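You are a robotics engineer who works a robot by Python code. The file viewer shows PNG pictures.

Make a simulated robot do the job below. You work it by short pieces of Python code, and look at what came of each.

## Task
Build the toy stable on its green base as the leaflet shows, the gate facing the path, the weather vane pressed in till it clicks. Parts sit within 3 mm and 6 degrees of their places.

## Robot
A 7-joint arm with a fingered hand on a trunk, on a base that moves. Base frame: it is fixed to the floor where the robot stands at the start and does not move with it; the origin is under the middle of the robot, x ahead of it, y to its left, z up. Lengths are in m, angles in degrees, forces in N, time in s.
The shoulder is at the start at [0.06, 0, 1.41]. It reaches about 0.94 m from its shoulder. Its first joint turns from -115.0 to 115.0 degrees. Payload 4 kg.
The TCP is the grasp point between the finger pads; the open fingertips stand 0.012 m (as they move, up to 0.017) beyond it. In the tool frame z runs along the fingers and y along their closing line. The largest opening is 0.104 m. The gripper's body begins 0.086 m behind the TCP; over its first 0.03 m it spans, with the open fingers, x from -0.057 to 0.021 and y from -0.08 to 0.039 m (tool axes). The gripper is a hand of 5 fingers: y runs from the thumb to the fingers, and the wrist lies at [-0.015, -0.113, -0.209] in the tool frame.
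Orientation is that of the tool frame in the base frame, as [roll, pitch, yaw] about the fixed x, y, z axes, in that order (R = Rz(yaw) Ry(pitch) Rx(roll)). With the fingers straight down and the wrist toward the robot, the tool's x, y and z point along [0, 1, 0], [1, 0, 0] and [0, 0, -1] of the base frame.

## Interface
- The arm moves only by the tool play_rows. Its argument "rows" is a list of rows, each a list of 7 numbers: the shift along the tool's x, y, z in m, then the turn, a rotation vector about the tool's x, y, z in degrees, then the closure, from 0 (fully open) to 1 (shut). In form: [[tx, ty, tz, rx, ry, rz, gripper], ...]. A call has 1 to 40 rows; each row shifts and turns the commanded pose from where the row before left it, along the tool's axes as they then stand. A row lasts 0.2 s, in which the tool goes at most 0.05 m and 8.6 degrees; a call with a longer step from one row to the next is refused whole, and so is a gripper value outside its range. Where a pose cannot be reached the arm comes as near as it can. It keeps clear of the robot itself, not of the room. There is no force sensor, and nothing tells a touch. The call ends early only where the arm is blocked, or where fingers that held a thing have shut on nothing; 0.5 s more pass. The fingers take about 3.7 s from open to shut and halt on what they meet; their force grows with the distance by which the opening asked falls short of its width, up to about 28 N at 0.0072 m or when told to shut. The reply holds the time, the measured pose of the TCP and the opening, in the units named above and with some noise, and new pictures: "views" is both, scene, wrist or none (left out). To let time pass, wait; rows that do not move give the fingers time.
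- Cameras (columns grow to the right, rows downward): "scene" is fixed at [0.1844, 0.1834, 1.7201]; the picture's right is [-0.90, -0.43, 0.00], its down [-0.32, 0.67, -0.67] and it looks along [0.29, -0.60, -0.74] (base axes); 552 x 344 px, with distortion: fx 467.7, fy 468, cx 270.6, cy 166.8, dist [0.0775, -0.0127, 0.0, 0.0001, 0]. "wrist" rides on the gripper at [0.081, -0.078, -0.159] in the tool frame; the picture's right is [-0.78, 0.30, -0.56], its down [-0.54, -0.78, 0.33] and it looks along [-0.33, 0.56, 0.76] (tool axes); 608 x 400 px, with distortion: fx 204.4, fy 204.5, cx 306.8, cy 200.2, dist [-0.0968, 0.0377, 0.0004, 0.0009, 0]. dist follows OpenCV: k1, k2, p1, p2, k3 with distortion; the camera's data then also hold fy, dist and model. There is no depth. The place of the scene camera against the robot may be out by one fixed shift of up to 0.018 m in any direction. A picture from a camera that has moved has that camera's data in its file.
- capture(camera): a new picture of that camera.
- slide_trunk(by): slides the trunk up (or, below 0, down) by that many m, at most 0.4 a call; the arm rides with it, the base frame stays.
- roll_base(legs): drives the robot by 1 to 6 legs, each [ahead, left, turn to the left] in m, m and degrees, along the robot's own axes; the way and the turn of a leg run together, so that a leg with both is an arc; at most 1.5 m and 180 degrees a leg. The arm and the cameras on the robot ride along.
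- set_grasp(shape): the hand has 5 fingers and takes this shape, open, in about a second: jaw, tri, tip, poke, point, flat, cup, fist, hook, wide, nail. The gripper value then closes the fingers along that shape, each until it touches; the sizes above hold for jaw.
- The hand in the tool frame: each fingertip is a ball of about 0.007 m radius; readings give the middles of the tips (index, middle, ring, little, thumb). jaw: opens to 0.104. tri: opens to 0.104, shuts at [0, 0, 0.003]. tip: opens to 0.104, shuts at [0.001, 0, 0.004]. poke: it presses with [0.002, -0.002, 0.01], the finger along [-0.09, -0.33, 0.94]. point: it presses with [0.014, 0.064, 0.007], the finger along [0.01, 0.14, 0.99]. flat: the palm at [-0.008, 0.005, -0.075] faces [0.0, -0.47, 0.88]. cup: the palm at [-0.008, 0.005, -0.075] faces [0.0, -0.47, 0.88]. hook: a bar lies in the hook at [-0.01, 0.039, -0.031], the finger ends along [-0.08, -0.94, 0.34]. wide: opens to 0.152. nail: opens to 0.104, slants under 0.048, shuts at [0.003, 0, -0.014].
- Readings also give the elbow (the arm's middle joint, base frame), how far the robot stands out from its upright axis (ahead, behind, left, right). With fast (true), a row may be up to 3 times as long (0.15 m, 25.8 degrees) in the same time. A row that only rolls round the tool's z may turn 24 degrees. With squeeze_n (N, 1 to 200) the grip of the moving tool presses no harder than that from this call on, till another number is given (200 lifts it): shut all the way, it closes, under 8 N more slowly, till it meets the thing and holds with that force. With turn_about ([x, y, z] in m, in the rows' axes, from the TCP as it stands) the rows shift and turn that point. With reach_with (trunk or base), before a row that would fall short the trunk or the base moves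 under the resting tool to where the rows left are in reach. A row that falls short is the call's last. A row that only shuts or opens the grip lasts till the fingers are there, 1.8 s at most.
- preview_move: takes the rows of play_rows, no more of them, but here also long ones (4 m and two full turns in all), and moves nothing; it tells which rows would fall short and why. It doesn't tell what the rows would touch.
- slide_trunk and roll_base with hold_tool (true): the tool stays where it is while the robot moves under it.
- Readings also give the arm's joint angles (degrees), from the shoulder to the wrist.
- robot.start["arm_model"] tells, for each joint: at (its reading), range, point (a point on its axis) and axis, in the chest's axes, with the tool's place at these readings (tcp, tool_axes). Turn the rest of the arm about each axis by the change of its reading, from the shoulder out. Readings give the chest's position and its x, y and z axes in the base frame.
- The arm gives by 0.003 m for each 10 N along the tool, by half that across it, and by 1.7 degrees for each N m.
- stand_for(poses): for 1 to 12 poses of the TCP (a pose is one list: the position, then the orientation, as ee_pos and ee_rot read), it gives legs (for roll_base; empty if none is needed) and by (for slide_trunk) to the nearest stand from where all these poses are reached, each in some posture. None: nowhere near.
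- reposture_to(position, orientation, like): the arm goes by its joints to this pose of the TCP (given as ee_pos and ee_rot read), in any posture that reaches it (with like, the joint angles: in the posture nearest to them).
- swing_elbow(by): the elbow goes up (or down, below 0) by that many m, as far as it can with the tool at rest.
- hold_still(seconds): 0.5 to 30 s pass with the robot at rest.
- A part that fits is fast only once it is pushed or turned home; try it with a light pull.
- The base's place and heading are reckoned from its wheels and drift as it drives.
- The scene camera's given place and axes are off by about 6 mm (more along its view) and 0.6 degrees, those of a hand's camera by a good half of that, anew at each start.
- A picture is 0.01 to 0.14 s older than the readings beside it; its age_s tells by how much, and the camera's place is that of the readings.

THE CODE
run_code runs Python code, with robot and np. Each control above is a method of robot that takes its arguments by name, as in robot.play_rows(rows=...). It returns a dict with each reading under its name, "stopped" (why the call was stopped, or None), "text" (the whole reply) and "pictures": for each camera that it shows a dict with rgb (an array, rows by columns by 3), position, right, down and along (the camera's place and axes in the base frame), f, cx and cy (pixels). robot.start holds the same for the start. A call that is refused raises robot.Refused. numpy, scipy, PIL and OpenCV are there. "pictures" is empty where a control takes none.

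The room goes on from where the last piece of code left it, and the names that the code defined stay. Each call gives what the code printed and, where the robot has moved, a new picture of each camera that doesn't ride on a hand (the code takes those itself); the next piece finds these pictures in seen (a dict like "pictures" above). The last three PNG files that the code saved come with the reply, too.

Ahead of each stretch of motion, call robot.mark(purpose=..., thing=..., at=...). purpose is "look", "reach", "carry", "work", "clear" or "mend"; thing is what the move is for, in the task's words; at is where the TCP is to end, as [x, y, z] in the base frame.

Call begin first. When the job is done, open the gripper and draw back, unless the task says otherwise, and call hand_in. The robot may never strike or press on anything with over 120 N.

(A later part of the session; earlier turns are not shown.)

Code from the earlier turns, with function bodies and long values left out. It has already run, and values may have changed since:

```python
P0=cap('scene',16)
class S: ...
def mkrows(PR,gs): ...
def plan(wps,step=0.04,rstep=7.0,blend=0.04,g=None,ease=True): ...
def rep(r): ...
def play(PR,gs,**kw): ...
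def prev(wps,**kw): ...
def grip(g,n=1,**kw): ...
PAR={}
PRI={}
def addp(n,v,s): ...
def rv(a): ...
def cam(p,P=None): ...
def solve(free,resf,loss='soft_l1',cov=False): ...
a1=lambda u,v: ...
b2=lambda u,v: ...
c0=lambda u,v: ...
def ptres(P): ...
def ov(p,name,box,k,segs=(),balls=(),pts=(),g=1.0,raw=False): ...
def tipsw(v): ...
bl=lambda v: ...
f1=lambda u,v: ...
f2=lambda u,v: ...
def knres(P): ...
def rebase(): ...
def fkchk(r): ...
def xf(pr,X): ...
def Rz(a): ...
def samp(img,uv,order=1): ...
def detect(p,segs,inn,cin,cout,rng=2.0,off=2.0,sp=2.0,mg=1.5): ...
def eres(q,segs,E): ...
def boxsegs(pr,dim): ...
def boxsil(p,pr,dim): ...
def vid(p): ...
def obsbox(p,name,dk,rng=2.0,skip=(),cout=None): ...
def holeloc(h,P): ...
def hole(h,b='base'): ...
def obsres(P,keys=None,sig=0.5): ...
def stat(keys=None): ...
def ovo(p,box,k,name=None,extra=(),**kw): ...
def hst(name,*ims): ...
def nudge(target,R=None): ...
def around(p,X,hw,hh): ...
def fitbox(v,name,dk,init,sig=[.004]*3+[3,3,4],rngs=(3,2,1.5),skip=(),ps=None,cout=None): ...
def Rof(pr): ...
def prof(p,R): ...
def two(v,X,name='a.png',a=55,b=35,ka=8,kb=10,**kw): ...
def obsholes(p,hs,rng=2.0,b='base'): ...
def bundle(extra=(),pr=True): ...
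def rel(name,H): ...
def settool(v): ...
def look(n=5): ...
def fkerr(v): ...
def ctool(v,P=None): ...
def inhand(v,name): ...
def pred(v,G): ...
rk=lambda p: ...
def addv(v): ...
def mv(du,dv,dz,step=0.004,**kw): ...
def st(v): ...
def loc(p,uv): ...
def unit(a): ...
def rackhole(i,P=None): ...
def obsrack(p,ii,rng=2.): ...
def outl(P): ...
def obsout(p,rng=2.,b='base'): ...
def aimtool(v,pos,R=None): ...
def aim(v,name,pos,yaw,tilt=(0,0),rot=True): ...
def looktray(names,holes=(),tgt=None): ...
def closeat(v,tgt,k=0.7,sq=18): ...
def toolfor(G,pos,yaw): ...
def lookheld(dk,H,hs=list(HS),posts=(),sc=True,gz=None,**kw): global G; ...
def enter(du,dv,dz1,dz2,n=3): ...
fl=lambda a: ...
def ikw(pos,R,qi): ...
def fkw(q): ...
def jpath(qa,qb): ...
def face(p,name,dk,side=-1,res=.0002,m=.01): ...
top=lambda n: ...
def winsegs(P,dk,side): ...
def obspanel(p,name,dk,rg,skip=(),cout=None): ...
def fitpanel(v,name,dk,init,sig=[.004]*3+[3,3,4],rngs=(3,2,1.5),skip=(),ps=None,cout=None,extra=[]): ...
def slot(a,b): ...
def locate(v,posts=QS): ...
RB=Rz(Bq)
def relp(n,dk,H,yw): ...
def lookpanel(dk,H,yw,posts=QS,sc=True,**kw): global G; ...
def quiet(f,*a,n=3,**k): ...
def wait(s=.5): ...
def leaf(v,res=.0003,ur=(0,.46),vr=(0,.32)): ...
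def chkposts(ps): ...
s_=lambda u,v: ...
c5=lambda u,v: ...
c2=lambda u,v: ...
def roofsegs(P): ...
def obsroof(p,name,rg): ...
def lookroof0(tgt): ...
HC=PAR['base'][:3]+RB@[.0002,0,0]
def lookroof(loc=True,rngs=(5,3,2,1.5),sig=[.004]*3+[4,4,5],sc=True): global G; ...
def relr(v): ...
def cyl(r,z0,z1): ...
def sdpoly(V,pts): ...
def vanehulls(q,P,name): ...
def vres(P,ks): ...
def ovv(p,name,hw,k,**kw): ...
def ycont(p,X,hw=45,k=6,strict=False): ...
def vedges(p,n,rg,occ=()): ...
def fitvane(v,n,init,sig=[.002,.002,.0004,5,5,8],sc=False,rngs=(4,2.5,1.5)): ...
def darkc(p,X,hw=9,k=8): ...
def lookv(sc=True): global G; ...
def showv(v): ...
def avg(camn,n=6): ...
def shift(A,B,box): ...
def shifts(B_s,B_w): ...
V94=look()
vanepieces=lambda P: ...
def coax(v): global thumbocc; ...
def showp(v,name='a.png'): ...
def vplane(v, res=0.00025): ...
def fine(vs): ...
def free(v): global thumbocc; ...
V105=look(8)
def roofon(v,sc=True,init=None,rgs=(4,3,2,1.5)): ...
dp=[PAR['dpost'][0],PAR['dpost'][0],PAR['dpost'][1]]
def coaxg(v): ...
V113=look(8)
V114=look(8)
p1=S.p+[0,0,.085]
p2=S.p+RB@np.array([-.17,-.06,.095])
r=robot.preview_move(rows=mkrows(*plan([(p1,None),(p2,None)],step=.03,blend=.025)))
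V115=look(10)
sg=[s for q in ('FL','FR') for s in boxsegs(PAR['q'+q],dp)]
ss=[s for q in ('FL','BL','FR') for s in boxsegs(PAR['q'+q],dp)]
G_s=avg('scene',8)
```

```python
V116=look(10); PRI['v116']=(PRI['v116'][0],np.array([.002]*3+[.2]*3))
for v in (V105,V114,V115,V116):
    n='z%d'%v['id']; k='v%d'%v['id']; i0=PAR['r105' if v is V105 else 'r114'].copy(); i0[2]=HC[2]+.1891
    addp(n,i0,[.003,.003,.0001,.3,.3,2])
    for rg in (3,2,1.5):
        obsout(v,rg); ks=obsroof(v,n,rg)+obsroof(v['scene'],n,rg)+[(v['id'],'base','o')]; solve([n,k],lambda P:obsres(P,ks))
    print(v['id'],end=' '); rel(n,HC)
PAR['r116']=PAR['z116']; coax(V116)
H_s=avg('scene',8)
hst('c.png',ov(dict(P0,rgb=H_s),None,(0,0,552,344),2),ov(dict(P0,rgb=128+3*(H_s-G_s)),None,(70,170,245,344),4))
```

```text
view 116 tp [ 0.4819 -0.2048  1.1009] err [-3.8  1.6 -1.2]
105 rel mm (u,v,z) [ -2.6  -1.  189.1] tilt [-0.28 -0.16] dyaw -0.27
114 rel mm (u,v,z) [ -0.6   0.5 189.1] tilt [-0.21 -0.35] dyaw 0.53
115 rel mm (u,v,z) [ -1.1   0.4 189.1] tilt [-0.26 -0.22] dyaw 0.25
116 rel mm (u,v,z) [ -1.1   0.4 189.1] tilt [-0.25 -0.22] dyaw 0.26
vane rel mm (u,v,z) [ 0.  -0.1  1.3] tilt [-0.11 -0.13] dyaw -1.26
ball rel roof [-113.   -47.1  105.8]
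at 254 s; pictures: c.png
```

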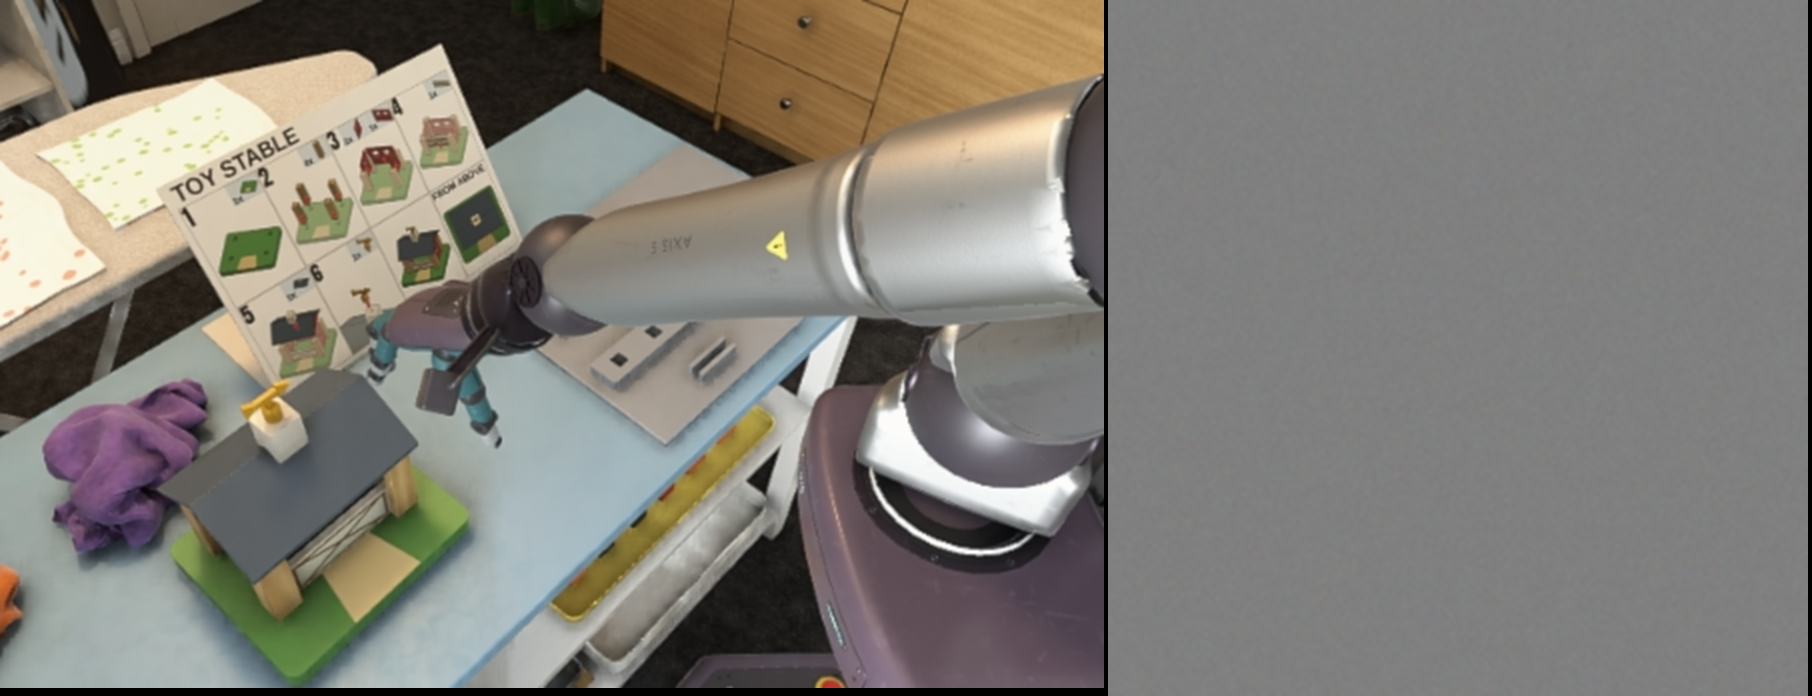

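Request:
hand_in()

```text
Handed in.
```

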